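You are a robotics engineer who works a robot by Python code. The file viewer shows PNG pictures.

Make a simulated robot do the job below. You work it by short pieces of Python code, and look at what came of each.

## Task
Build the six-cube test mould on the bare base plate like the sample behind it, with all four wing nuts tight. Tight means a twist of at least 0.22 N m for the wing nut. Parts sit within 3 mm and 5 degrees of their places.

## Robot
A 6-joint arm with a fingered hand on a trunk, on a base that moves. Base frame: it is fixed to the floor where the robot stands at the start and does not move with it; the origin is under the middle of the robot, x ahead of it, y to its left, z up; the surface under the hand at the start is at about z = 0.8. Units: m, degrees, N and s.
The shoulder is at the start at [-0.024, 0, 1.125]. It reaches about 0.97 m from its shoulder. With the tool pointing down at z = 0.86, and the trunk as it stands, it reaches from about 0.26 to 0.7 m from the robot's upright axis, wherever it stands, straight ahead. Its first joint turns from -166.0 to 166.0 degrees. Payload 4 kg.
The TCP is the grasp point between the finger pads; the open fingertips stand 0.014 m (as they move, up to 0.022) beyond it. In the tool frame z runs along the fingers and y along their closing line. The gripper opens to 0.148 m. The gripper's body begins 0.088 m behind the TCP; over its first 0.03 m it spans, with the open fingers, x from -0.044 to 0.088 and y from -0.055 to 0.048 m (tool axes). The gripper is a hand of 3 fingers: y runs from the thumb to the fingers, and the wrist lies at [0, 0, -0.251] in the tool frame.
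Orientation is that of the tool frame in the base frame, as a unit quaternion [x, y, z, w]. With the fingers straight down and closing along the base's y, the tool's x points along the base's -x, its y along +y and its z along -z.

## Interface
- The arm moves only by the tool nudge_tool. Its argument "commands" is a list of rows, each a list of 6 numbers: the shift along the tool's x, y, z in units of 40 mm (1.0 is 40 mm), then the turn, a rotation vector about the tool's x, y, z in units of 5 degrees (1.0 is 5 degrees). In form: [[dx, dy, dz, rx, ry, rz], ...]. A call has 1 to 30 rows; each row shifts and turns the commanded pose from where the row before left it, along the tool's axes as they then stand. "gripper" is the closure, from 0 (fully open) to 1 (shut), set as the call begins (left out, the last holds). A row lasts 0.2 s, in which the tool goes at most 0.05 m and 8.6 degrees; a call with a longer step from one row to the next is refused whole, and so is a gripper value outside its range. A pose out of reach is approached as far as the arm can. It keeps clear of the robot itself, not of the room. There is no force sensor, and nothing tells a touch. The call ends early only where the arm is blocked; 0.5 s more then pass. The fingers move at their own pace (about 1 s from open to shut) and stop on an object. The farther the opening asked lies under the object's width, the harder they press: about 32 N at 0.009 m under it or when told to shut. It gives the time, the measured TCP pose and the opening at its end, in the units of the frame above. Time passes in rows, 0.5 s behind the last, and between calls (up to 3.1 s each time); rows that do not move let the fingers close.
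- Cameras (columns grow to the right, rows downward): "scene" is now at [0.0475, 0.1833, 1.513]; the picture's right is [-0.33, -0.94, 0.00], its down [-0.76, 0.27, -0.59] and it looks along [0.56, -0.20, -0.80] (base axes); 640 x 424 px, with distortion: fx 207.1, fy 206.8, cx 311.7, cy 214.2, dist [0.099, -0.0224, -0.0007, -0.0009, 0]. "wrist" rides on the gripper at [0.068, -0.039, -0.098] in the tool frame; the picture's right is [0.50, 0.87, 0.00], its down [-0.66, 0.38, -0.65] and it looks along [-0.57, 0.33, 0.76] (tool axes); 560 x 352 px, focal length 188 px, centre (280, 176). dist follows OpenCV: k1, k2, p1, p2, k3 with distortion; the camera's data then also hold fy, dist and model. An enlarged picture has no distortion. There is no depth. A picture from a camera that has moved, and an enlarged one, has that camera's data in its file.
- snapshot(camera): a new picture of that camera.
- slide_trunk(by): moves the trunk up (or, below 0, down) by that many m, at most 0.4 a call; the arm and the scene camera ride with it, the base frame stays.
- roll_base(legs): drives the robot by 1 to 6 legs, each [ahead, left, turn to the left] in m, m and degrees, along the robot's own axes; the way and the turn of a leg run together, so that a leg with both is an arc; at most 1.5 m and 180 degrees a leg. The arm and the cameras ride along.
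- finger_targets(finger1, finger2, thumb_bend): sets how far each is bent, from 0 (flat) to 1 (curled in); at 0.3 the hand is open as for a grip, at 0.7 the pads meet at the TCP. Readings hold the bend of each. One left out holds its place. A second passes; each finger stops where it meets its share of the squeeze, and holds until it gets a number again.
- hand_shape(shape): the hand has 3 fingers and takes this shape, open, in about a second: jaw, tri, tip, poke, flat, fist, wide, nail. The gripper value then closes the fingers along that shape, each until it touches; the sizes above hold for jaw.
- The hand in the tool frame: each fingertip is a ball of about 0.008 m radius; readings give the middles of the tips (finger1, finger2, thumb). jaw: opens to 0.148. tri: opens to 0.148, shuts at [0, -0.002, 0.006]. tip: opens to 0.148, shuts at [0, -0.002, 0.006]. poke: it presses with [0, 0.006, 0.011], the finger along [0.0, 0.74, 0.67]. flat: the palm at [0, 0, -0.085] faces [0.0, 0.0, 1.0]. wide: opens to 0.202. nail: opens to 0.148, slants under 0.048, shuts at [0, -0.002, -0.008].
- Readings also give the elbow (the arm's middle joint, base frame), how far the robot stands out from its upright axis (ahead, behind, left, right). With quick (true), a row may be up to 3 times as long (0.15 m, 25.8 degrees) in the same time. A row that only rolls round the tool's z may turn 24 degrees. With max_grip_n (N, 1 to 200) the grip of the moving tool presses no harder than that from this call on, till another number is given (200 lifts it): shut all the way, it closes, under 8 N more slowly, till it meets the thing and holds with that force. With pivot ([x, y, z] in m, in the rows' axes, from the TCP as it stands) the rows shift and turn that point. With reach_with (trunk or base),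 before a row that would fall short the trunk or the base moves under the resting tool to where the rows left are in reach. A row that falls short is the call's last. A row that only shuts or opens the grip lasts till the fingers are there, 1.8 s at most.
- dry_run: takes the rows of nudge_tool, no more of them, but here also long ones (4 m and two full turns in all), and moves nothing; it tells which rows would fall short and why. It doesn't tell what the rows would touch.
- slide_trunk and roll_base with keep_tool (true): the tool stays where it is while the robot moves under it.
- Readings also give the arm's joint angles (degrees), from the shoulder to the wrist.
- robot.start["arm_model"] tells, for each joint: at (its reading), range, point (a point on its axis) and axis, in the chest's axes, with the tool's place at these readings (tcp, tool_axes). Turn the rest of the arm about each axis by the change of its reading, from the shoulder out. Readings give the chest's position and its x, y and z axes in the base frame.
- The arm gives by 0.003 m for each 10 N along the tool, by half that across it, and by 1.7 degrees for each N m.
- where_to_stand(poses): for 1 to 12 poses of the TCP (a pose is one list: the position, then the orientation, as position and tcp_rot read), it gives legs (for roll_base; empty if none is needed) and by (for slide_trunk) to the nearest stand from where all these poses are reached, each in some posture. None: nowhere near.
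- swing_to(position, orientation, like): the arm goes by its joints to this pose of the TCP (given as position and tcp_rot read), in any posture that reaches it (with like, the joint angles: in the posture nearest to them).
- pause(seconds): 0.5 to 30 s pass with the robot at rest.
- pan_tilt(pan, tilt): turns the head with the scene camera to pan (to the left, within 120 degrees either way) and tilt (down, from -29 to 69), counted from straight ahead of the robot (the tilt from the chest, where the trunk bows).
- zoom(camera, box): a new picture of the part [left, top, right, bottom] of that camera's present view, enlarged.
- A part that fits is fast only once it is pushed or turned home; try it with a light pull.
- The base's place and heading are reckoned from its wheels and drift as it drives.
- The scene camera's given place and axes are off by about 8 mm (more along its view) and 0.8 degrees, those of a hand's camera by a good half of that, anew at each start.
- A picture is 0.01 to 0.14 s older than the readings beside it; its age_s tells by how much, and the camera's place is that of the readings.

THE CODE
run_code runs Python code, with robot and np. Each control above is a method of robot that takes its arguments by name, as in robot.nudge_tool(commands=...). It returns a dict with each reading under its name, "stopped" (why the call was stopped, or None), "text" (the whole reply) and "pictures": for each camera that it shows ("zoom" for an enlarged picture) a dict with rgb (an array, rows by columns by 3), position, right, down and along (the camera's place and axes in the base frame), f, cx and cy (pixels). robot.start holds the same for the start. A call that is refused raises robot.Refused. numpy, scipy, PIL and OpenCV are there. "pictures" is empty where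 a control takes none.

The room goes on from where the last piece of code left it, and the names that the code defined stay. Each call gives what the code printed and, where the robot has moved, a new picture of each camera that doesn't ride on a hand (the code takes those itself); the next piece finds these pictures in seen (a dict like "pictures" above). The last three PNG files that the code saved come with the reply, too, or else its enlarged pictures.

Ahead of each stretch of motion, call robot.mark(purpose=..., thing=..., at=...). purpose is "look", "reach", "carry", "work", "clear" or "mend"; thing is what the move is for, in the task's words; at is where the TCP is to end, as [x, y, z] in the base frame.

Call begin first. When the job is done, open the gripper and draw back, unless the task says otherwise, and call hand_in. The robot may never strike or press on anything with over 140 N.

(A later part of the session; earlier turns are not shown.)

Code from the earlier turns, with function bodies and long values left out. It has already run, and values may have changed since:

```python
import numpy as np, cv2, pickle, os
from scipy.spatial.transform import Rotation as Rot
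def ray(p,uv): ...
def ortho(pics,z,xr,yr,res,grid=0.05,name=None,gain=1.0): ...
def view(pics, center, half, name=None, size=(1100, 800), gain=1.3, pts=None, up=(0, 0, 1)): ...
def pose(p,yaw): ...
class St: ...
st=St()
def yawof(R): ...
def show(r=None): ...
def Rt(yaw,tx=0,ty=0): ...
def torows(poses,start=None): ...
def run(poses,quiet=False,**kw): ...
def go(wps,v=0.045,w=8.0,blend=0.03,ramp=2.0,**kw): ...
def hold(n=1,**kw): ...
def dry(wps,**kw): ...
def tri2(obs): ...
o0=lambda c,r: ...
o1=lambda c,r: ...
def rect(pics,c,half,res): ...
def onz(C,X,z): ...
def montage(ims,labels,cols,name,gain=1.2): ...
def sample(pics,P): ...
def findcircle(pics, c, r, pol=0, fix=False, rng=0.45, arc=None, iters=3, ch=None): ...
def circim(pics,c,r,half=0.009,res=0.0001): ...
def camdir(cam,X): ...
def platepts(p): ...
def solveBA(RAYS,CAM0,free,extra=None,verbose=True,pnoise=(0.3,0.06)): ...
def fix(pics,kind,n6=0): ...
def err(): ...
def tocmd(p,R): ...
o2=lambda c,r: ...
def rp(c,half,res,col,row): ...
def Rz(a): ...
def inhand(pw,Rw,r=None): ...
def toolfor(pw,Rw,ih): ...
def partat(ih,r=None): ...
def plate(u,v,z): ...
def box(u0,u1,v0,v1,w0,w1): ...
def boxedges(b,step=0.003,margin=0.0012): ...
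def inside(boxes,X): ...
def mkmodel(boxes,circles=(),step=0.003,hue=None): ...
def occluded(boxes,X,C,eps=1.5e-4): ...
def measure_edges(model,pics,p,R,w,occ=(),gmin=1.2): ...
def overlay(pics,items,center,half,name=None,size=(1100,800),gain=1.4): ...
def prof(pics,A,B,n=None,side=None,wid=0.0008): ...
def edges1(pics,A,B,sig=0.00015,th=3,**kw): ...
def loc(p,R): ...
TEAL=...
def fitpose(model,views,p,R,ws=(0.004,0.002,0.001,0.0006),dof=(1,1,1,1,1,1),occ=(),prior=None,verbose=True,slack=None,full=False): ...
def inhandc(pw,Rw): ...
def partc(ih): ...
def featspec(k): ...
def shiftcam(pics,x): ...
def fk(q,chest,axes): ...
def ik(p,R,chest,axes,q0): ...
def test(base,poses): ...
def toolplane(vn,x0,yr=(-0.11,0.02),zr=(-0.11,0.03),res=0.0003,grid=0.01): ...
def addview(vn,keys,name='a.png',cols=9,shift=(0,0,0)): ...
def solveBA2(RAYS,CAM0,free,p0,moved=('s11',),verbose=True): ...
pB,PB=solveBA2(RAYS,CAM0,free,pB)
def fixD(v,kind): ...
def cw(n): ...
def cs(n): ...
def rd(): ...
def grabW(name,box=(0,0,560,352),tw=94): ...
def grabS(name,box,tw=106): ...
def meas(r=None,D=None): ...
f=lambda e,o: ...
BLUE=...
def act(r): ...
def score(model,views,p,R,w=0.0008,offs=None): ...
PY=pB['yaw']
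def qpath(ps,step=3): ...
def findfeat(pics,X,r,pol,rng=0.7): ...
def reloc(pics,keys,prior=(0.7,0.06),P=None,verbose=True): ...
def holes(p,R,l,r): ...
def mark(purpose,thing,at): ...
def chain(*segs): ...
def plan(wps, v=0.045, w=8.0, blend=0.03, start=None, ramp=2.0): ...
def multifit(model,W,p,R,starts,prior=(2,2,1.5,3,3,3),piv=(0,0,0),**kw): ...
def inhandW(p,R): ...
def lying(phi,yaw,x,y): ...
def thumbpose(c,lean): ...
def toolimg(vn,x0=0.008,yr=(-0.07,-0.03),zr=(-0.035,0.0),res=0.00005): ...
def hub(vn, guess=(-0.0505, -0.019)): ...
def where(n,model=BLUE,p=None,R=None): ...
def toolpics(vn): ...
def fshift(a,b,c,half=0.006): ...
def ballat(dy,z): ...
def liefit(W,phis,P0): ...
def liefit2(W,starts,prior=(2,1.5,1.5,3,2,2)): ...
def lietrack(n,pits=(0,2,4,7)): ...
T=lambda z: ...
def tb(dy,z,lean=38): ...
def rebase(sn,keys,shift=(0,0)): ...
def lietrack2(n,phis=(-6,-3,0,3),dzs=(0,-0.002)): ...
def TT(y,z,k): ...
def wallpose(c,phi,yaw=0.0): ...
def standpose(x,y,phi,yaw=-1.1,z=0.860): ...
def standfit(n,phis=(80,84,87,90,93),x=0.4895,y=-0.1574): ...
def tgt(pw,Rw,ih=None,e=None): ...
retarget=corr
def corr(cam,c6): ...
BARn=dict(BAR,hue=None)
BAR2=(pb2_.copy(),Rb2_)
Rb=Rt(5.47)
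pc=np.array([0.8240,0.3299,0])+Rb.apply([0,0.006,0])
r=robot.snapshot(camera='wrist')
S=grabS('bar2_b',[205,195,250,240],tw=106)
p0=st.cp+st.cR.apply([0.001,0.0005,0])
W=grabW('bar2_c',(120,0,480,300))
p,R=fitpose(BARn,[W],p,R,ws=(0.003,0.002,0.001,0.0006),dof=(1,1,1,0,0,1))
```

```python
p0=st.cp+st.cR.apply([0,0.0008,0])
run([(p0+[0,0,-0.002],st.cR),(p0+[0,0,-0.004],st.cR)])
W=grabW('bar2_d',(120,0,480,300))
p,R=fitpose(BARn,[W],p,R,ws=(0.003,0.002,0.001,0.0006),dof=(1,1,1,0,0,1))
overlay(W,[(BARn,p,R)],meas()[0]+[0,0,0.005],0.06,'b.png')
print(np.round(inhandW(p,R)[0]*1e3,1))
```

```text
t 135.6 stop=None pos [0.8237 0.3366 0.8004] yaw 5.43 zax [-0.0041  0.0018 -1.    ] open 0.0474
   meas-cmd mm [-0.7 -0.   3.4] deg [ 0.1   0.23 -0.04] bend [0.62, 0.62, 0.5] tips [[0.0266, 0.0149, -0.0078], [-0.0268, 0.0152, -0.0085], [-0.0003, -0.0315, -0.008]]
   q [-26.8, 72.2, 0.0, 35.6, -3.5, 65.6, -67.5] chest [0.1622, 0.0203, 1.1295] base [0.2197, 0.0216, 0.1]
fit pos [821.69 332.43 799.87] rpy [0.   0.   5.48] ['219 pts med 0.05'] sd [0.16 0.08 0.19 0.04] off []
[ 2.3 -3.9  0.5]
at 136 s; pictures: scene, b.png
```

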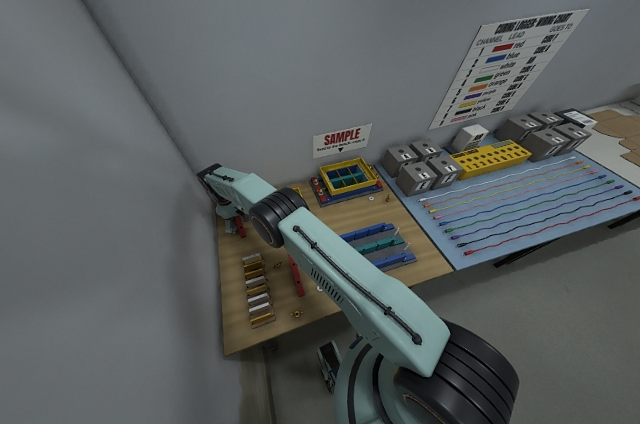

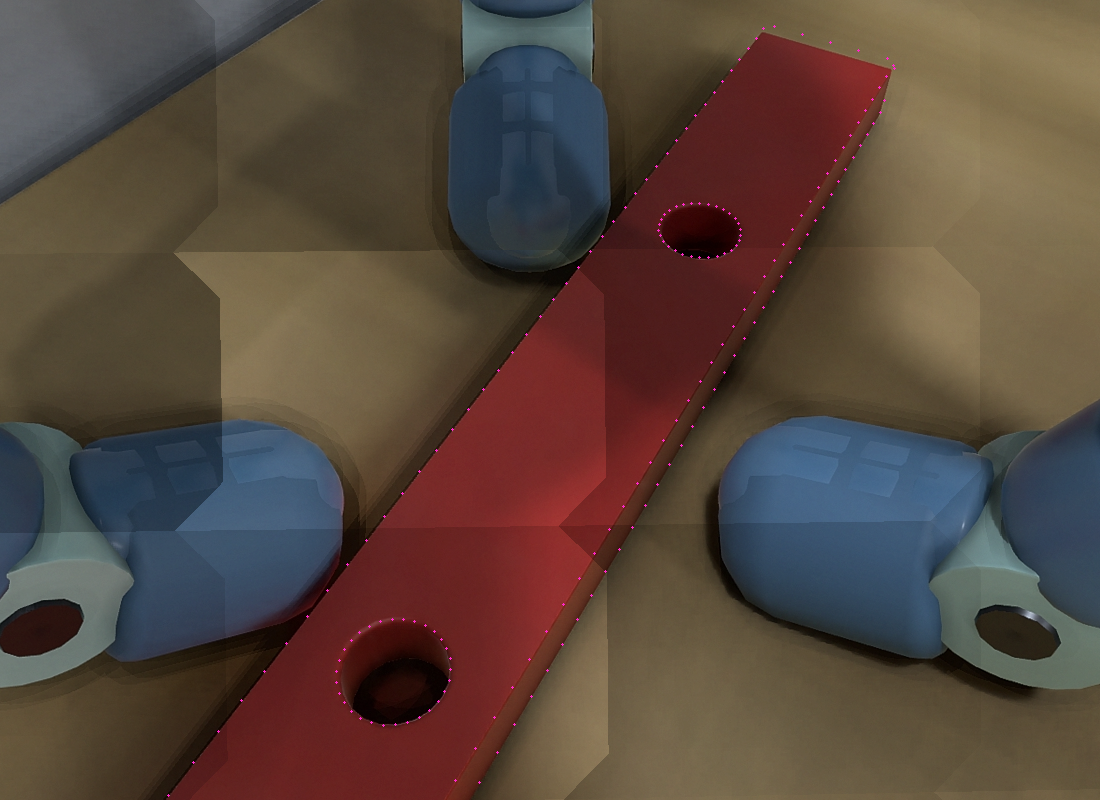

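```python
run([(st.cp+[0,0,0.001],st.cR)],gripper=1,max_grip_n=10)
hold(3)
mark('carry','red clamp bar',plate(0,-0.1358,0.835))
run([(st.cp+[0,0,z],st.cR) for z in(0.004,0.010,0.018)])
W=grabW('bar2_e',(120,0,480,300))
pm,Rm=meas()
p,R=multifit(BARn,W,pm+Rm.apply([0,-0.006,0.001]),BAR2[1],[((0,y,z),(a,0,0)) for y in(-2,0,2) for z in(-18,-3,0,3) for a in(0,)])
overlay(W,[(BARn,p,R)],meas()[0]+[0,0,0.005],0.07,'b.png')
print(np.round(inhandW(p,R)[0]*1e3,1))
```

```text
t 136.2 stop=None pos [0.8222 0.3379 0.7988] yaw 5.43 zax [-0.0061  0.0017 -1.    ] open 0.0362
   meas-cmd mm [-2.2  1.3  0.8] deg [ 0.1   0.35 -0.04] bend [0.66, 0.66, 0.55] tips [[0.0211, 0.0119, -0.0092], [-0.0207, 0.0115, -0.0094], [0.0002, -0.0251, -0.0094]]
   q [-26.7, 72.0, 0.0, 36.1, -3.5, 65.3, -67.6] chest [0.1624, 0.0203, 1.1294] base [0.2197, 0.0216, 0.1]
t 137.4 stop=None pos [0.8223 0.3381 0.7988] yaw 5.43 zax [-0.0061  0.0017 -1.    ] open 0.0236
   meas-cmd mm [-2.1  1.5  0.8] deg [ 0.1   0.35 -0.04] bend [0.72, 0.72, 0.55] tips [[0.0116, 0.0095, -0.0113], [-0.0105, 0.009, -0.0095], [0.0005, -0.0222, -0.008]]
   q [-26.7, 72.2, 0.0, 35.7, -3.6, 65.6, -67.5] chest [0.1623, 0.0203, 1.1294] base [0.2197, 0.0216, 0.1]
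t 138.3 stop=None pos [0.8247 0.339  0.8179] yaw 5.43 zax [-0.0041  0.0018 -1.    ] open 0.0218
   meas-cmd mm [0.3 2.4 1.9] deg [ 0.1   0.23 -0.04] bend [0.72, 0.73, 0.55] tips [[0.0118, 0.0086, -0.0106], [-0.0105, 0.009, -0.0095], [0.0005, -0.0222, -0.008]]
   q [-26.8, 70.4, 0.0, 36.4, -3.5, 66.7, -67.6] chest [0.1626, 0.0204, 1.1294] base [0.2197, 0.0216, 0.1]
scores [168, 148, 141, 139, 101, 84, 80, 74, 73, 69, 31, 21]
fit pos [823.84 329.81 817.12] rpy [-3.33 -1.3   4.92] ['201 pts med 0.04'] sd [0.17 0.11 0.24 0.47 0.25 0.09] off []
[ 1.7 -9.   0.8]
at 138 s; pictures: scene, b.png
```

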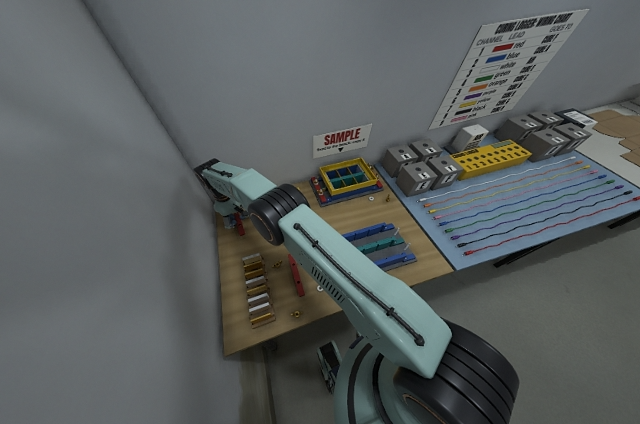

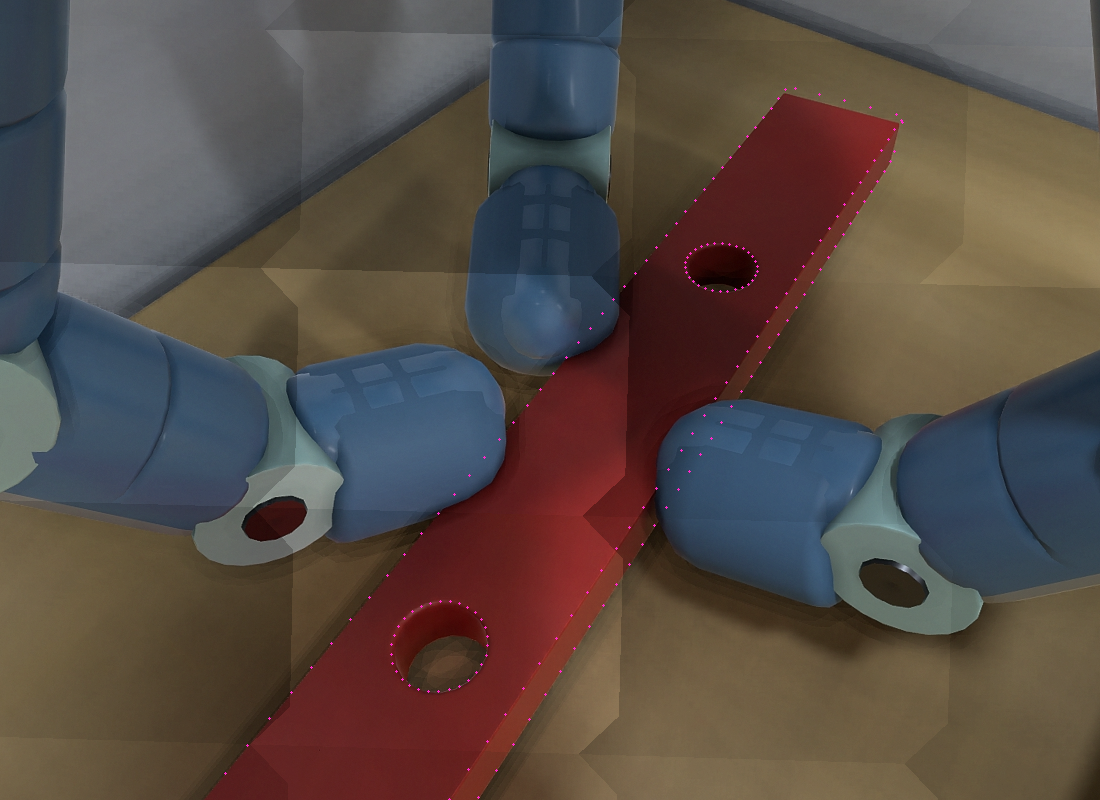

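```python
BARn=mkmodel([box(-78,78,-10,10,0,8)],circles=[]) if False else BARn
W=grabW('bar2_f',(120,0,480,300))
p2,R2=fitpose(BARn,[W],p,R,ws=(0.001,0.0006,0.0004),prior=(2,2,2,3,3,3))
S=reloc(grabS('bar2_f',[205,195,250,240],tw=106),['wash3']) if False else grabS('bar2_f',[205,195,250,245],tw=106)
p3,R3,off=fitpose(BARn,[W,S],p2,R2,slack=[1.5,0],ws=(0.002,0.001,0.0006,0.0004),full=True)
print(np.round(inhandW(p2,R2)[0]*1e3,1),np.round(inhandW(p3+off[0],R3)[0]*1e3,1))
overlay(S,[(BARn,p3,R3)],p3,0.09,'a.png')
```

```text
fit pos [823.84 329.81 817.11] rpy [-3.36 -1.32  4.91] ['202 pts med 0.04'] sd [0.17 0.11 0.24 0.47 0.24 0.08] off []
fit pos [824.78 328.54 817.52] rpy [-3.37 -1.18  4.96] ['206 pts med 0.04', '232 pts med 0.32'] sd [0.89 0.21 1.12 0.44 0.19 0.06] off [[-0.98, 1.24, -0.34]]
[ 1.7 -9.   0.8] [ 1.7 -9.1  0.7]
at 138 s; pictures: a.png
```

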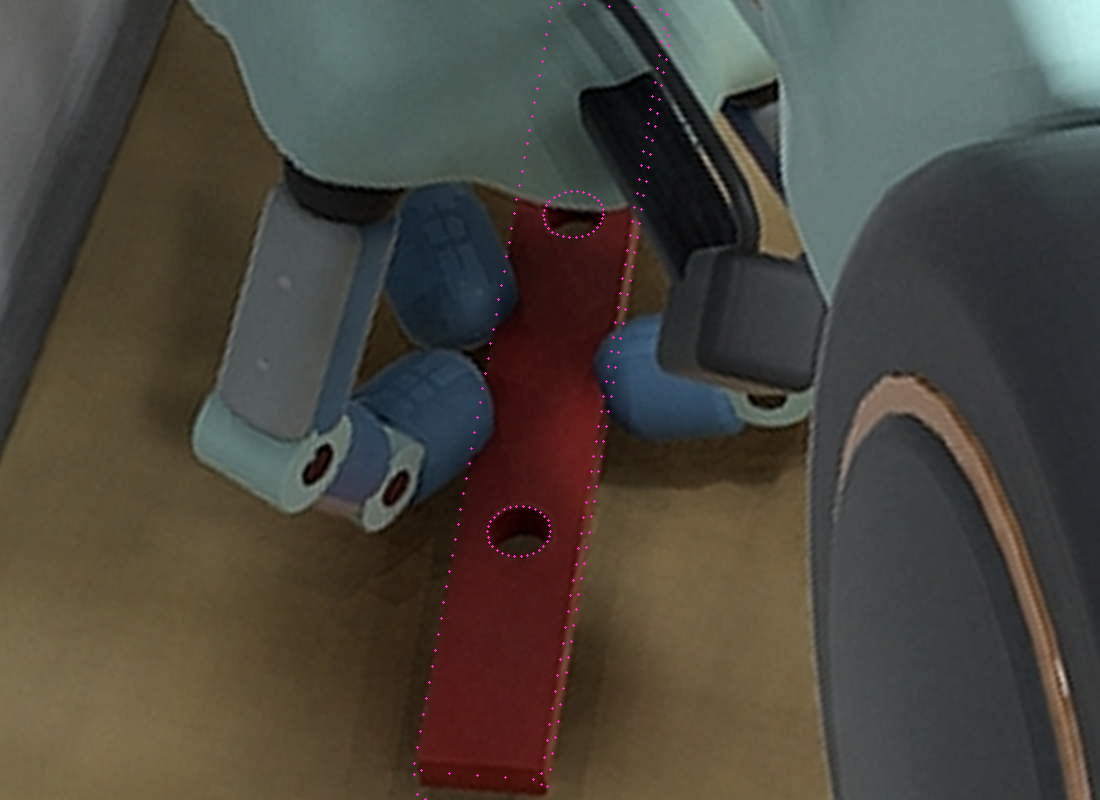

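```python
BARn=mkmodel([box(-77.9,77.9,-9.9,9.9,0,7.9)],circles=[(33,0,7.9,5),(-33,0,7.9,5)])
p2,R2=fitpose(BARn,[W],p2,R2,ws=(0.001,0.0006,0.0004),prior=(2,2,2,3,3,3))
ih=inhandW(p2,R2)
pR=(PB['studRN']+PB['studRF'])/2; pR[2]=0; print(pR,PB['studRN'],PB['studRF'])
RBar=Rz(PY)
pa_,Ra_=toolfor(pR+[0,0,0.885],RBar,ih); pb_,Rb_=toolfor(pR+[0,0,0.866],RBar,ih)
e=np.array([-0.001,0.0015,0])
ps=plan([(st.cp+[-0.01,-0.01,0.05],st.cR,0.02),(np.array([0.70,0.10,0.89]),Ra_),(pa_-e,Ra_),(pb_-e,Rb_,0.012)],v=0.04,blend=0.015)
print(len(ps)); print(np.round(qpath(ps,4),1))
run(ps)
def bartrack(n,ih,sbox,keys,starts=None,wbox=(120,0,480,300)):
    W=grabW('w'+n,wbox); pp,RR=partat(ih)
    p,R=multifit(BARn,W,pp,RR,starts or [((0,0,z),(a,0,t)) for z in(0,) for a in(-3,0,3) for t in(-2,0,2)])
    print('in hand',np.round(inhandW(p,R)[0]*1e3,1),'was',np.round(ih[0]*1e3,1))
    S=grabS('s'+n,sbox)
    if keys: S=reloc(S,keys)
    overlay(W,[(BARn,p,R)],p,0.09,'b.png'); overlay(S,[(BARn,p,R)],p,0.1,'a.png')
    return W,S,p,R
W,S,p,R=bartrack('bar2_h',ih,[300,190,440,310],['studLN','studLF','wash1','wash2'])
```

```text
fit pos [823.92 329.84 817.03] rpy [-3.36 -1.29  4.92] ['217 pts med 0.05'] sd [0.09 0.07 0.15 0.44 0.14 0.06] off []
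[ 0.52549946 -0.23774134  0.        ] [ 0.49253714 -0.23729767  0.85604666] [ 0.55846177 -0.23818501  0.85604666]
21
[[ -26.7   69.2    0.    38.2   -3.7   65.8  -67.5    0. ]
 [ -22.7   50.8    0.    67.8   -2.4   54.5  -70.1    0. ]
 [ -10.    34.6    0.    97.9    3.    40.9  -82.8    0. ]
 [   7.    26.4    0.   114.9    7.7   33.3 -103.3    0. ]
 [  28.2   24.8    0.   120.6   11.5   31.4 -128.     0. ]
 [  38.1   28.8    0.   119.2   13.2   30.  -139.4    0. ]
 [  38.1   28.8    0.   119.2   13.2   30.  -139.4    0. ]]
t 142.8 stop=None pos [ 0.5269 -0.2281  0.87  ] yaw -0.36 zax [-0.0279  0.066  -0.9974] open 0.0212
   meas-cmd mm [-1.3  2.2  2.6] deg [ 0.28  0.13 -0.09] bend [0.72, 0.73, 0.55] tips [[0.011, 0.009, -0.0105], [-0.0097, 0.0097, -0.0102], [0.0005, -0.0222, -0.008]]
   q [38.1, 28.5, 0.0, 119.5, 13.2, 30.2, -139.4] chest [0.1626, 0.0203, 1.1294] base [0.2197, 0.0216, 0.1]
scores [193, 191, 191, 191, 190, 189, 187, 187, 160]
fit pos [ 527.38 -235.37  866.55] rpy [-1.92 -0.57 -0.46] ['215 pts med 0.03'] sd [0.09 0.08 0.14 0.42 0.14 0.06] off []
in hand [-0.6 -7.4  2.9] was [ 1.6 -9.   0.9]
reloc [-0.02 -0.03 -0.03  0.    0.   -0.  ] cost 0.3 {'studLN': [0.04, 0.03], 'studLF': [0.17, 0.01], 'wash1': [0.14, 0.02], 'wash2': [0.05, 0.03]}
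at 143 s; pictures: scene, b.png, a.png
```

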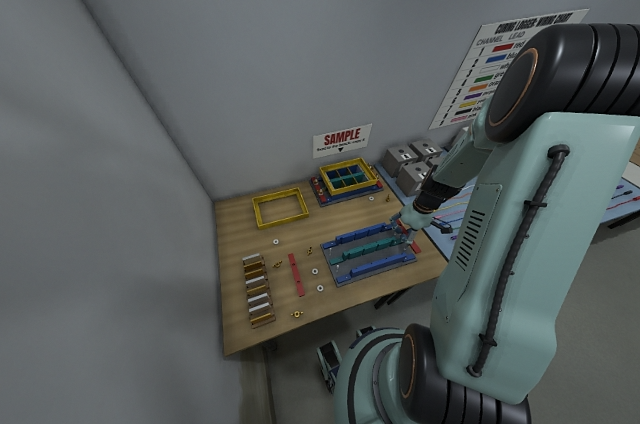

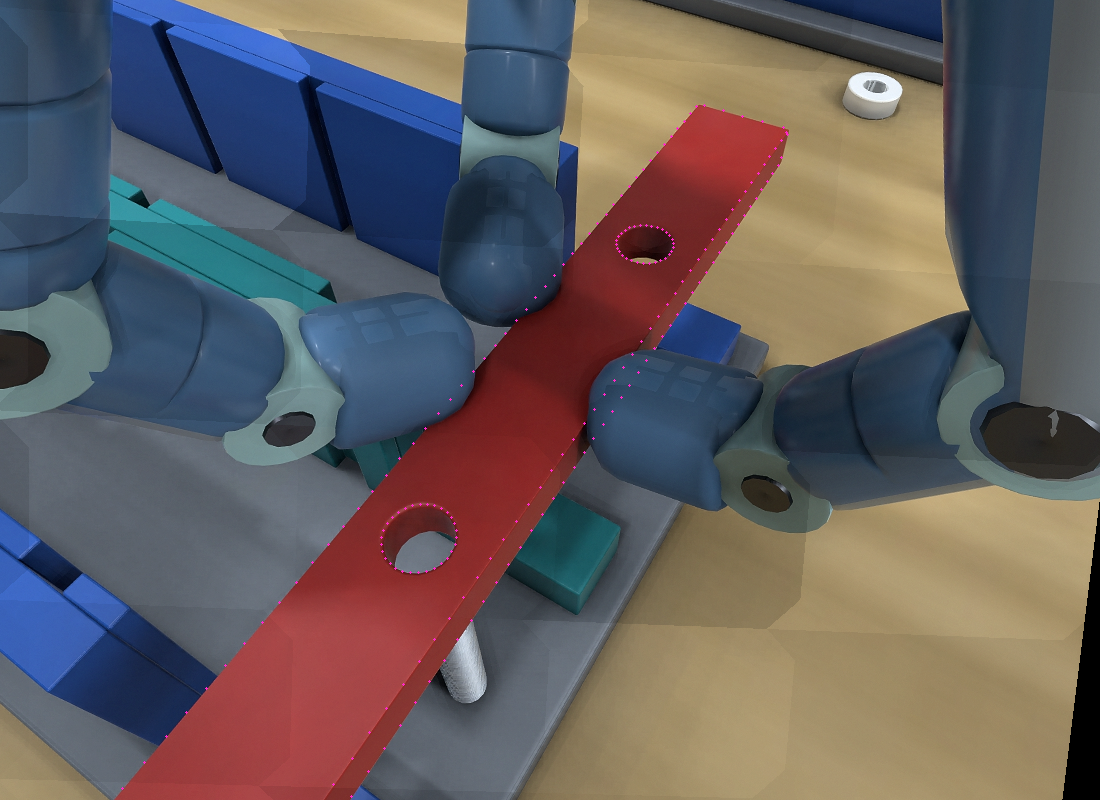

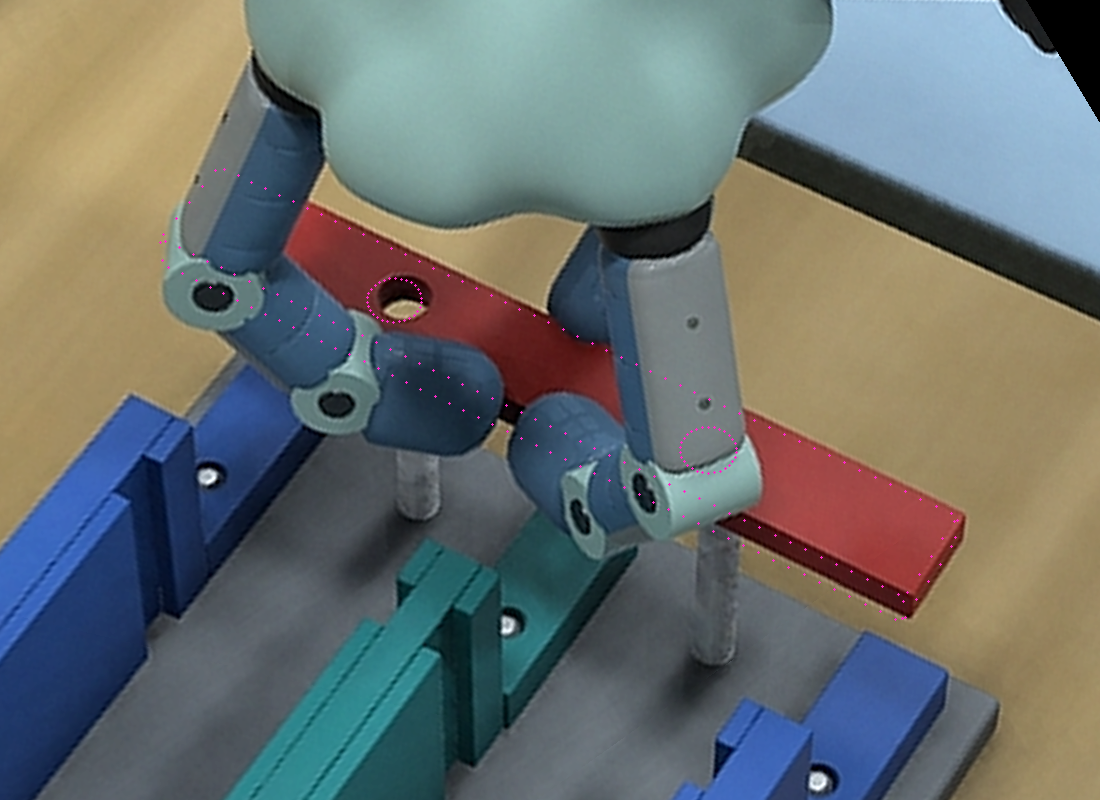

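```python
show()
# one model of the three seated walls, in the base plate's frame
def mvboxes(model,pw,Rw):
    out=[]
    for lo,hi in model['boxes']:
        c=np.array([[a,b,d] for a in(lo[0],hi[0]) for b in(lo[1],hi[1]) for d in(lo[2],hi[2])]); c=pw+Rw.apply(c); out.append((c.min(0),c.max(0)))
    return out
MB=mvboxes(TEAL,np.zeros(3),Rz(0))+mvboxes(BLUE,np.array([0.067,0,0]),Rz(0))+mvboxes(BLUE,np.array([-0.067,0,0]),Rz(180))
MOULD=mkmodel(MB)
p0M=plate(0,0,0.81)
Sfull=reloc(grabS('mould1',[300,190,440,310]),['studLN','studLF','wash1','wash2'])
for nm,M,pp,RR in(('teal',TEAL,plate(0,0,0.81),Rz(PY)),('A',BLUE,plate(-0.067,0,0.81),Rz(PY+180)),('B',BLUE,plate(0.067,0,0.81),Rz(PY))):
    a,b=fitpose(M,[Sfull],pp,RR,ws=(0.0015,0.001,0.0006,0.0004),dof=(1,1,0,0,0,1)); print(nm,np.round(Rz(-PY).apply(a-p0M)*1e3,2))
W=grabW('bar2_h2',(60,0,520,330))
pw,Rw=fitpose(MOULD,[W],p0M,Rz(PY),ws=(0.003,0.002,0.001,0.0006,0.0004),dof=(1,1,1,0,0,0))
print('wrist offset',np.round((pw-p0M)*1e3,2))
overlay(W,[(MOULD,pw,Rw)],pR+[0,0.03,0.84],0.12,'b.png')
p3,R3,off=fitpose(BARn,[W,S],p,R,slack=[1.5,0],ws=(0.003,0.002,0.001,0.0006,0.0004),full=True)
overlay(S,[(BARn,p3,R3)],p3,0.1,'a.png')
print('bar by wrist, rel. mould',np.round((p-(pw-p0M)-pR)*1e3,2),' joint',np.round((p3-pR)*1e3,2))
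```

```text
t 142.8 stop=None pos [ 0.5269 -0.2281  0.87  ] yaw -0.36 zax [-0.0279  0.066  -0.9974] open 0.0212
   meas-cmd mm [-1.3  2.2  2.6] deg [ 0.28  0.13 -0.09] bend [0.72, 0.73, 0.55] tips [[0.011, 0.009, -0.0105], [-0.0097, 0.0097, -0.0102], [0.0005, -0.0222, -0.008]]
   q [38.1, 28.5, 0.0, 119.5, 13.2, 30.2, -139.4] chest [0.1626, 0.0203, 1.1294] base [0.2197, 0.0216, 0.1]
reloc [-0.02 -0.03 -0.02  0.    0.   -0.  ] cost 0.3 {'studLN': [0.05, 0.04], 'studLF': [0.17, 0.01], 'wash1': [0.13, 0.01], 'wash2': [0.05, 0.03]}
fit pos [ 526.8  -101.95  810.  ] rpy [ 0.    0.   -0.72] ['524 pts med 0.10'] sd [0.04 0.06 0.03] off []
teal [-0.53 -0.03  0.  ]
fit pos [ 460.29 -100.61  810.  ] rpy [  0.     0.   179.01] ['305 pts med 0.11'] sd [0.05 0.1  0.03] off []
A [-67.05   0.42   0.  ]
fit pos [ 593.76 -102.3   810.  ] rpy [ 0.    0.   -0.76] ['467 pts med 0.11'] sd [0.04 0.07 0.03] off []
B [66.43  0.53  0.  ]
fit pos [ 528.03 -100.07  809.45] rpy [ 0.    0.   -0.77] ['709 pts med 0.14'] sd [0.03 0.06 0.05] off []
wrist offset [ 0.7   1.86 -0.55]
fit pos [ 526.4  -236.84  866.6 ] rpy [-1.89 -0.63 -0.49] ['219 pts med 0.04', '208 pts med 0.22'] sd [0.35 0.64 0.93 0.38 0.08 0.04] off [[0.99, 1.48, -0.08]]
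bar by wrist, rel. mould [  1.18   0.5  867.1 ]  joint [  0.9   0.9 866.6]
at 143 s; pictures: b.png, a.png
```

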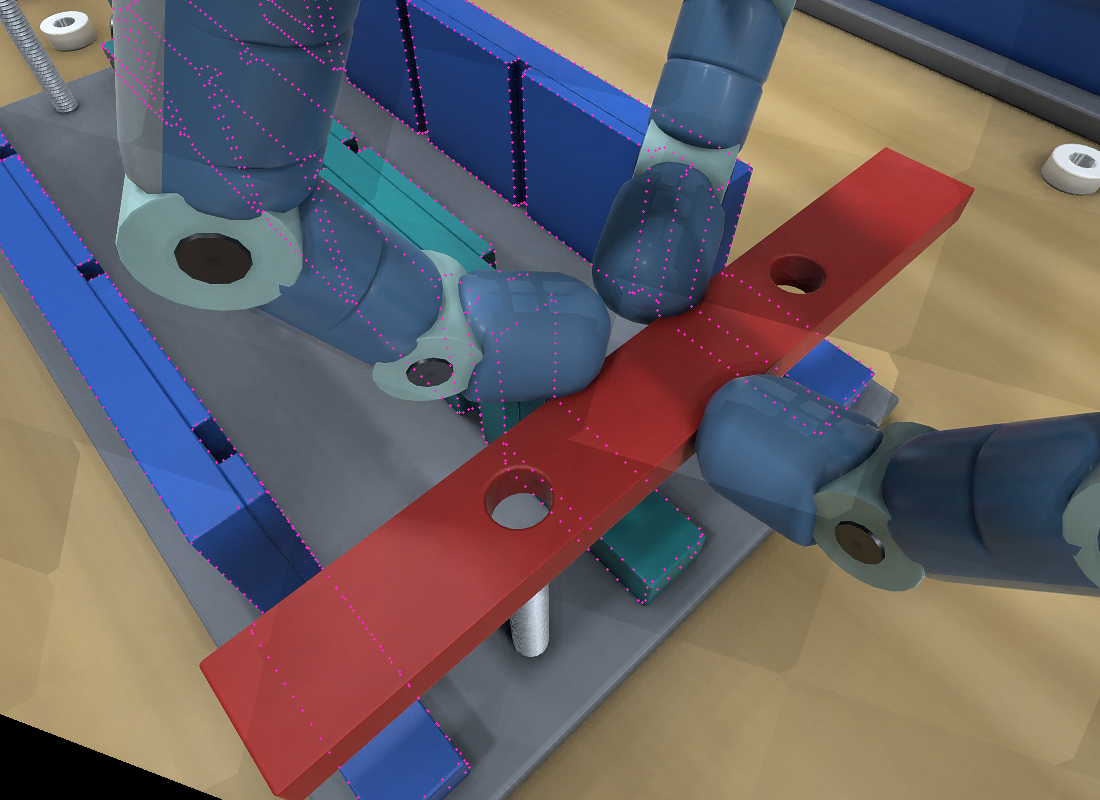

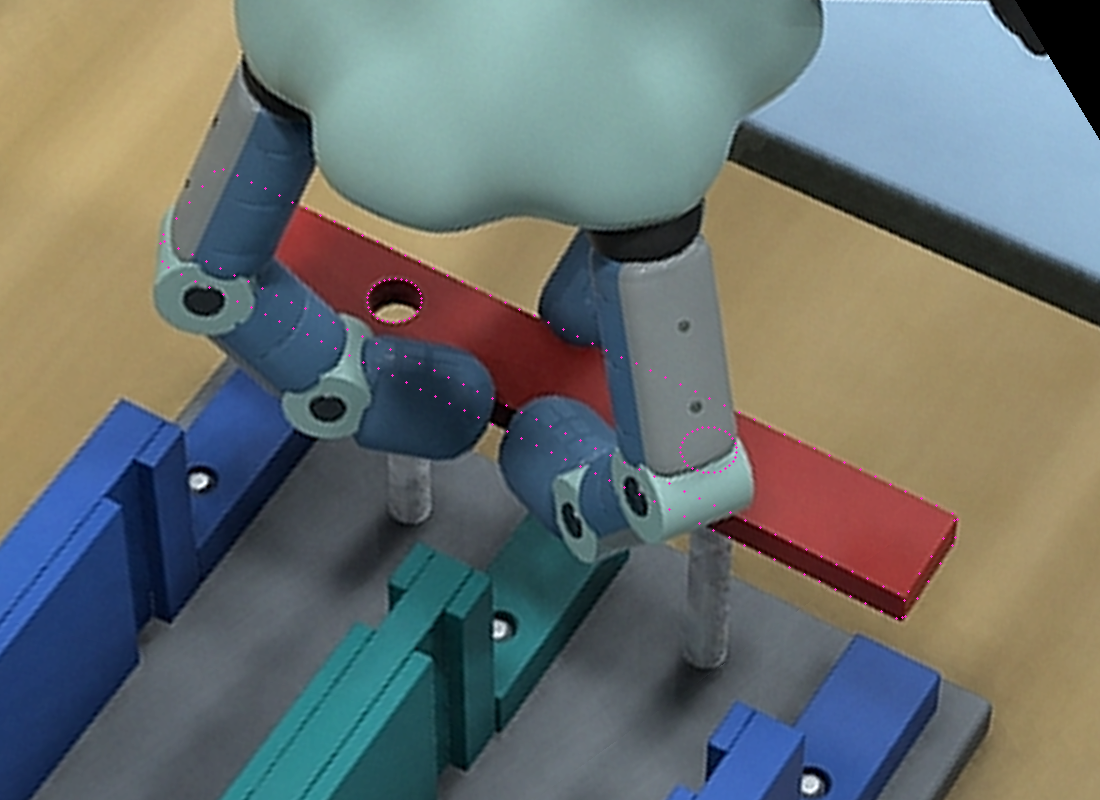

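```python
pbar=pR+[0.001,0.0007,0.8668]; Rbar=R3
pt,Rtt=retarget(pbar,Rbar,pR+[0,0,0.8605],Rz(PY)*Rot.from_euler('x',-0.9,degrees=True))
run([((st.cp+pt)/2,Rtt),(pt,Rtt)]+[(pt+[0,0,-d/1e3],Rtt) for d in(2.5,5.5,9,13,16.5,18.5)])
ih=inhandW(p,R) if False else (np.array([-0.0006,-0.0074,0.0029]),ih[1])
W,S,p,R=bartrack('bar2_i',ih,[300,190,440,310],['studLN','studLF','wash1','wash2'])
```

```text
t 144.7 stop=None pos [ 0.5267 -0.2299  0.8442] yaw -0.40 zax [-0.0419  0.078  -0.9961] open 0.0211
   meas-cmd mm [-0.5  1.1  1.5] deg [-0.02  0.31  0.21] bend [0.72, 0.73, 0.55] tips [[0.011, 0.009, -0.0105], [-0.0097, 0.0097, -0.0102], [0.0005, -0.0222, -0.008]]
   q [38.0, 32.4, 0.0, 118.3, 14.1, 28.7, -140.4] chest [0.1627, 0.0203, 1.1294] base [0.2197, 0.0216, 0.1]
scores [178, 177, 176, 176, 175, 175, 73, 67, 62]
fit pos [ 526.87 -238.47  840.77] rpy [-1.31  0.3  -0.42] ['212 pts med 0.03'] sd [0.09 0.08 0.14 0.41 0.14 0.06] off []
in hand [-0.4 -8.8  2.7] was [-0.6 -7.4  2.9]
reloc [-0.06 -0.04 -0.01  0.    0.01 -0.  ] cost 0.3 {'studLN': [0.12, 0.06], 'studLF': [0.22, 0.03], 'wash1': [0.2, 0.03], 'wash2': [0.11, 0.04]}
at 145 s; pictures: scene, b.png, a.png
```

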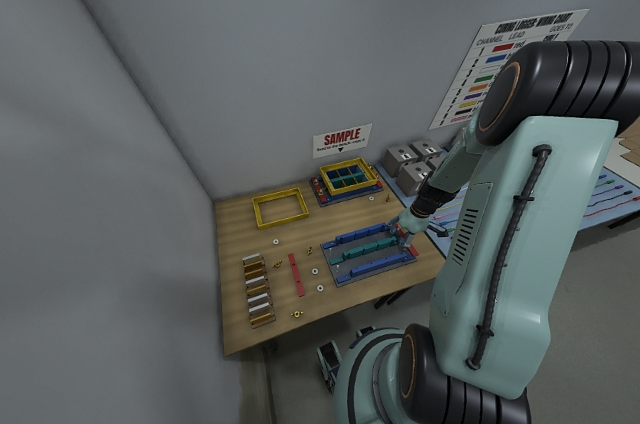

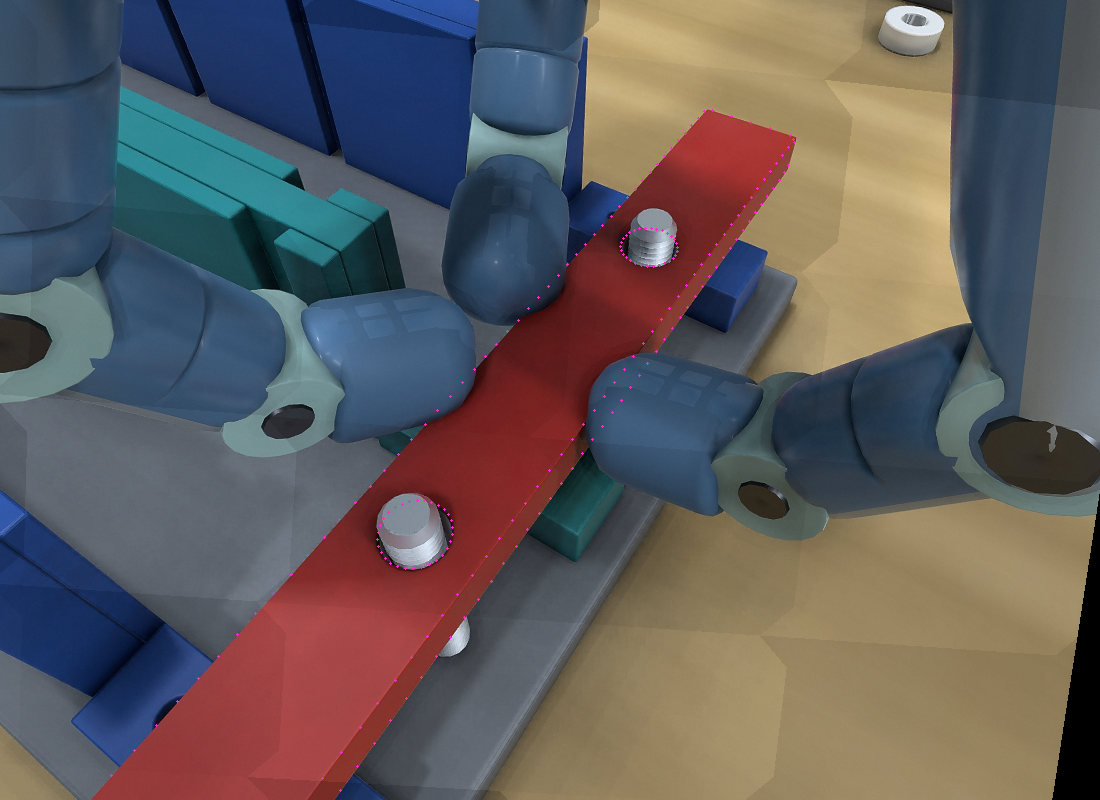

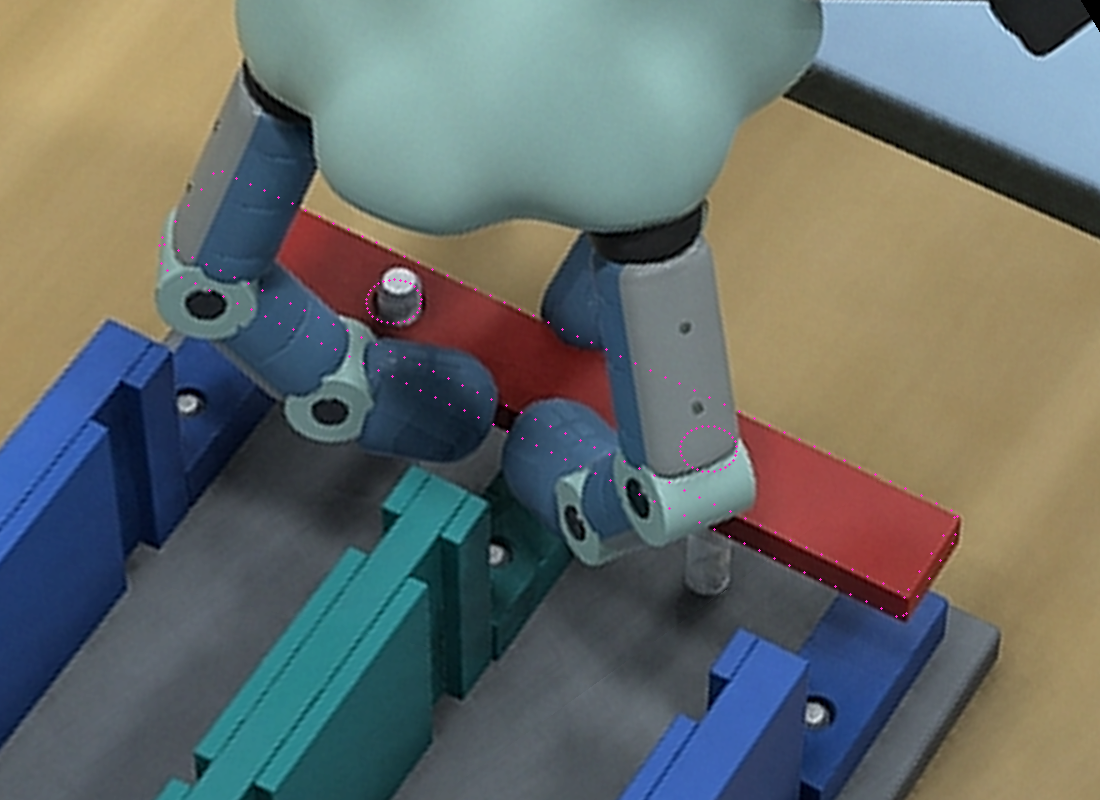

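```python
v=view(W,p,0.09); pm,Rm=meas()
def rayplane(v,uv,n,d):
    C=Rm.inv().apply(v['position']-pm); a=Rm.inv().apply(ray(v,np.array(uv,float))); t=(d-C@n)/(a@n); return C+t*a
n1=np.array([0.5,-0.866,0]); e1=np.array([0.866,0.5,0])
for hw in(0.008,0.010):
    for nm,uv in(('thumb distal',(765,498)),('thumb middle',(1040,452))): print(hw,nm,np.round(rayplane(v,uv,np.array([1.,0,0]),hw)*1e3,1))
    for nm,uv in(('f1 distal',(288,421)),('f1 middle',(15,343))):
        X=rayplane(v,uv,n1,hw); print(hw,nm,np.round(X*1e3,1),'r',round(X@e1*1e3,1))
vs=view(S,p,0.1)
for nm,uv,nn,ee in(('f1 distal',(574,521),-n1,e1),('f1 middle',(638,497),-n1,e1),('f2 distal',(330,411),np.array([.5,.866,0]),np.array([-.866,.5,0])),('f2 middle',(205,304),np.array([.5,.866,0]),np.array([-.866,.5,0]))):
    X=rayplane(vs,uv,nn,0.009); print('scene',nm,np.round(X*1e3,1),'r',round(X@ee*1e3,1))
```

```text
0.008 thumb distal [  8.  -44.4 -14.9]
0.008 thumb middle [  8.  -61.6 -42.4]
0.008 f1 distal [ 33.9  10.3 -15.9] r 34.5
0.008 f1 middle [ 50.7  20.  -40.3] r 53.9
0.01 thumb distal [ 10.  -44.2 -17.8]
0.01 thumb middle [ 10.  -60.8 -44.3]
0.01 f1 distal [ 34.9   8.6 -18.6] r 34.6
0.01 f1 middle [ 51.2  18.  -42.2] r 53.3
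scene f1 distal [ 23.9  24.2 -11. ] r 32.7
scene f1 middle [ 42.2  34.8 -38.8] r 53.9
scene f2 distal [-25.6  25.2 -12.5] r 34.8
scene f2 middle [-43.6  35.5 -39.9] r 55.5
at 145 s; pictures: none, as the robot has not moved
```

```python
run([(st.cp+[-0.0005,0,-d/1e3],st.cR) for d in(3.5,7)],quiet=True)
mark('clear','red clamp bar',st.cp+[0,0,0.06])
hold(2,gripper=0.75)
W=grabW('bar2_j',(120,0,480,300))
p,R=multifit(BARn,W,pR+[0.001,0.001,0.822],Rz(PY),[((0,0,z),(0,0,0)) for z in(0,4,8,12)])
overlay(W,[(BARn,p,R)],p,0.09,'b.png')
```

```text
t 146.6 stop=None pos [ 0.5257 -0.2316  0.8363] yaw -0.40 zax [-0.0419  0.076  -0.9962] open 0.0357
   meas-cmd mm [-1.  -0.6  0.6] deg [-0.14  0.31  0.21] bend [0.64, 0.65, 0.53] tips [[0.0227, 0.0134, -0.0083], [-0.0231, 0.013, -0.0086], [0.0001, -0.027, -0.0085]]
   q [38.0, 33.3, 0.0, 118.1, 14.4, 27.9, -140.7] chest [0.1625, 0.0204, 1.1294] base [0.2197, 0.0216, 0.1]
scores [182, 59, 49, 47]
fit pos [ 527.55 -238.16  821.49] rpy [0.11 0.19 0.1 ] ['216 pts med 0.03'] sd [0.09 0.08 0.16 0.44 0.15 0.06] off []
at 147 s; pictures: scene, b.png
```

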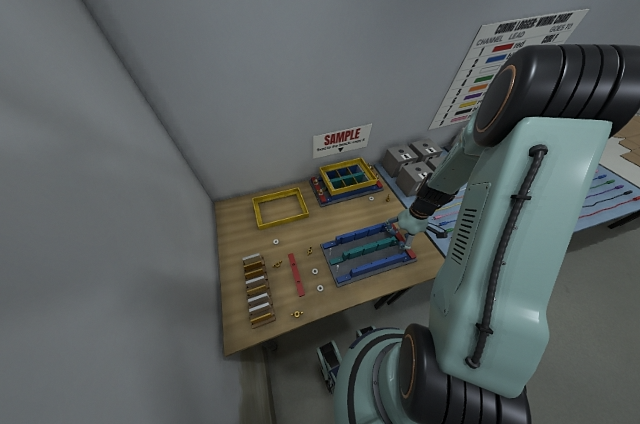

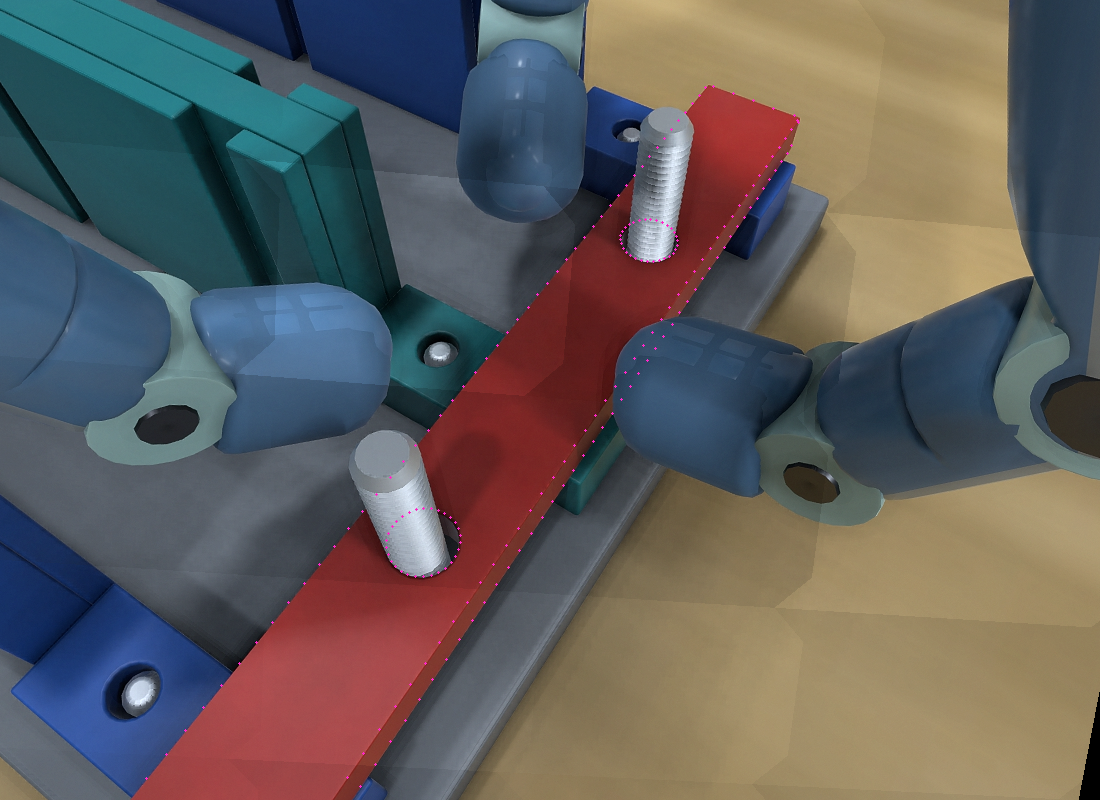

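```python
S=grabS('samp1',[300,150,410,225])
Sx=grabS('samp1b',[300,190,440,310])
a=ortho(S,0.81,(0.66,0.98),(-0.38,0.02),0.0004,grid=0.02,name='a.png',gain=1.3)
view(W,np.array([0.76,-0.25,0.82]),0.14,'b.png')
print({k:np.round(v,4) for k,v in PB.items()})
```

```text
{'studLN': array([0.4962, 0.0343, 0.856 ]), 'studLF': array([0.5621, 0.0334, 0.856 ]), 'dLN': array([0.4619, 0.0128, 0.8207]), 'dLM': array([0.5289, 0.0119, 0.8207]), 'dLF': array([0.5958, 0.011 , 0.8207]), 'studRN': array([ 0.4925, -0.2373,  0.856 ]), 'studRF': array([ 0.5585, -0.2382,  0.856 ]), 'dRN': array([ 0.4588, -0.2149,  0.8207]), 'dRM': array([ 0.5258, -0.2158,  0.8207]), 'dRF': array([ 0.5928, -0.2167,  0.8207]), 'holeAL': array([0.7075, 0.0172, 0.812 ]), 'holeAR': array([ 0.6628, -0.2061,  0.812 ]), 'holeTL': array([0.4113, 0.0658, 0.812 ]), 'holeTR': array([ 0.4044, -0.1618,  0.812 ]), 'holeB': array([0.6266, 0.386 , 0.812 ]), 'bar1a': array([0.5032, 0.1723, 0.8079]), 'bar1b': array([0.5691, 0.171 , 0.8079]), 'bar2a': array([0.792 , 0.3258, 0.8079]), 'bar2b': array([0.8577, 0.3307, 0.8079]), 'wash1': array([0.4608, 0.109 , 0.8079]), 'wash2': array([0.5212, 0.1061, 0.8079]), 'wash3': array([0.6822, 0.2095, 0.8079]), 'wash4': array([ 0.755 , -0.2458,  0.8079]), 'kT1': array([ 0.4129, -0.1482,  0.8495]), 'kT2': array([ 0.3972, -0.1476,  0.8495])}
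at 147 s; pictures: a.png, b.png
```

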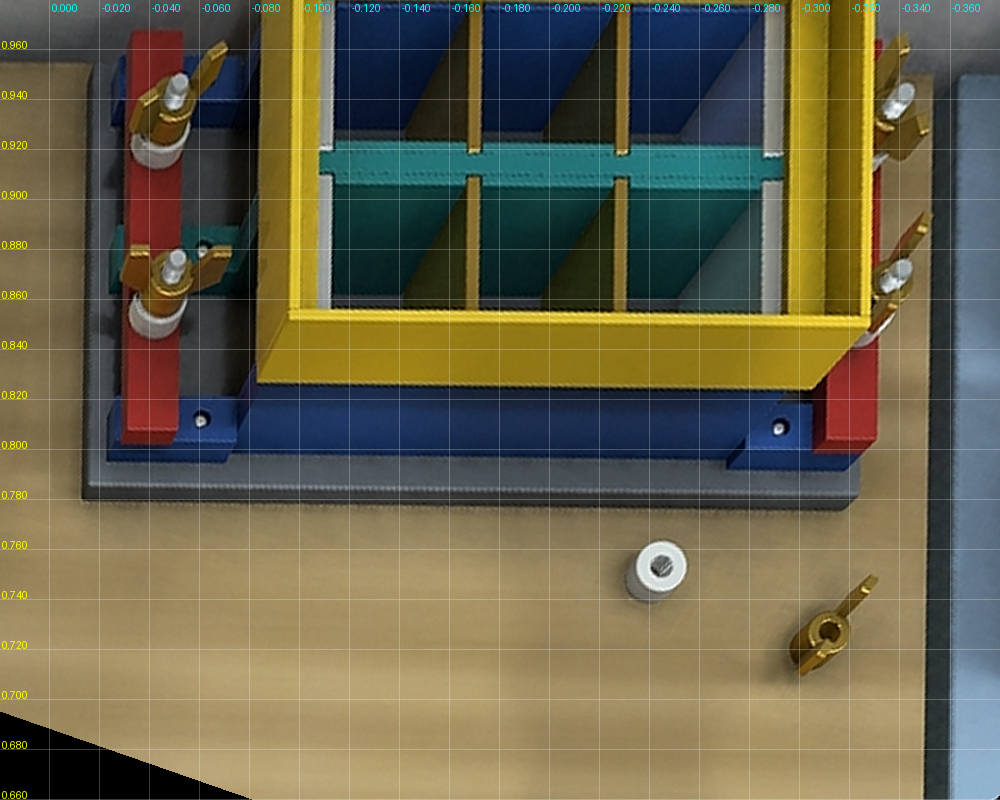

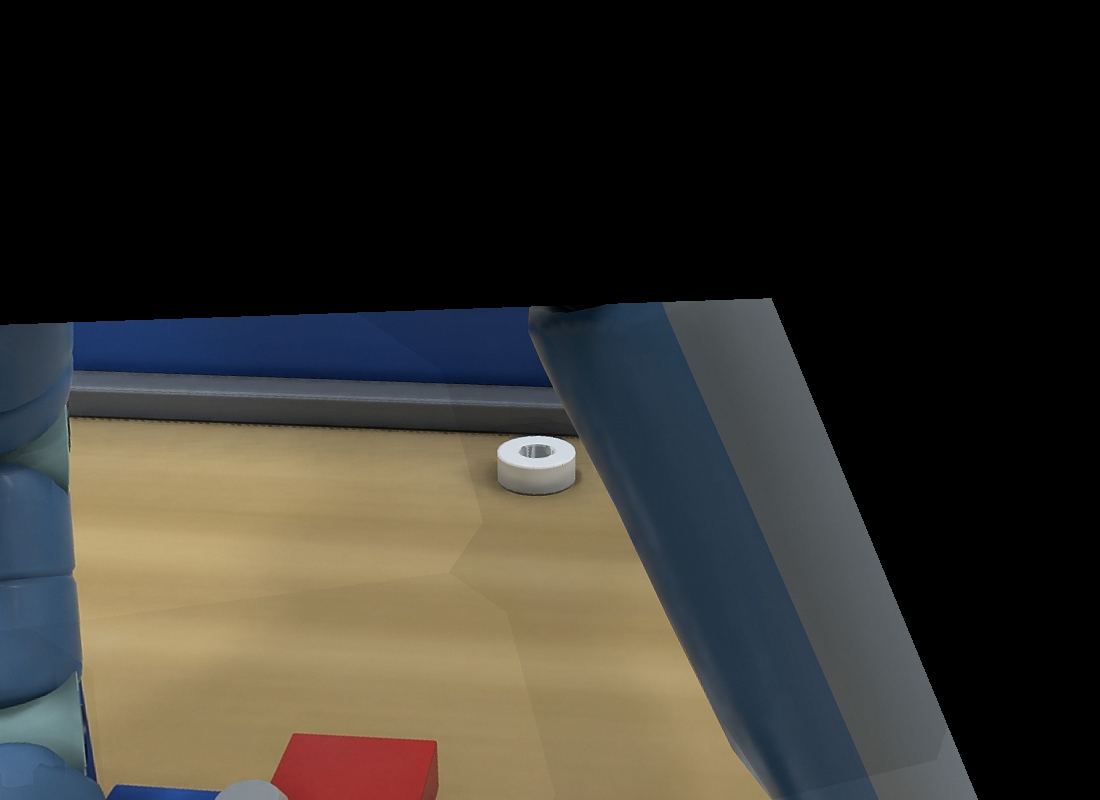

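```python
w4=PB['wash4'].copy(); Rw4=Rt(-90.8)
mark('reach','washer',[w4[0]-0.0095,w4[1],0.801])
ps=plan([(np.r_[st.cp[:2],0.876],st.cR,0.018),(np.array([0.69,-0.245,0.876]),Rw4),(np.array([0.727,w4[1]-0.001,0.811]),Rw4,0.025)],v=0.04,w=14,blend=0.012)
print(len(ps)); print(np.round(qpath(ps,3),1))
for p_,R_ in ps: print(np.round(p_,3),round(yawof(R_),1))
```

```text
13
[[  38.3   32.9    0.   118.1   14.8   28.3 -141.1    0. ]
 [  36.7   29.7    0.   114.3   12.7   33.9 -121.     0. ]
 [  31.7   34.9    0.   102.1    9.3   37.8  -70.     0. ]
 [  27.7   43.4    0.    87.7    5.2   42.3  -30.6    0. ]
 [  26.4   50.7    0.    80.7    5.1   41.8  -29.2    0. ]
 [  26.4   50.7    0.    80.7    5.1   41.8  -29.2    0. ]]
[ 0.527 -0.231  0.84 ] -0.6
[ 0.527 -0.231  0.854] -0.6
[ 0.53  -0.231  0.873] -2.4
[ 0.555 -0.234  0.876] -16.5
[ 0.581 -0.236  0.876] -30.7
[ 0.607 -0.238  0.876] -44.8
[ 0.632 -0.24   0.876] -59.0
[ 0.658 -0.242  0.876] -73.2
[ 0.684 -0.244  0.875] -87.3
[ 0.702 -0.246  0.855] -90.8
[ 0.714 -0.246  0.833] -90.8
[ 0.724 -0.247  0.817] -90.8
[ 0.727 -0.247  0.811] -90.8
at 147 s; pictures: none, as the robot has not moved
```

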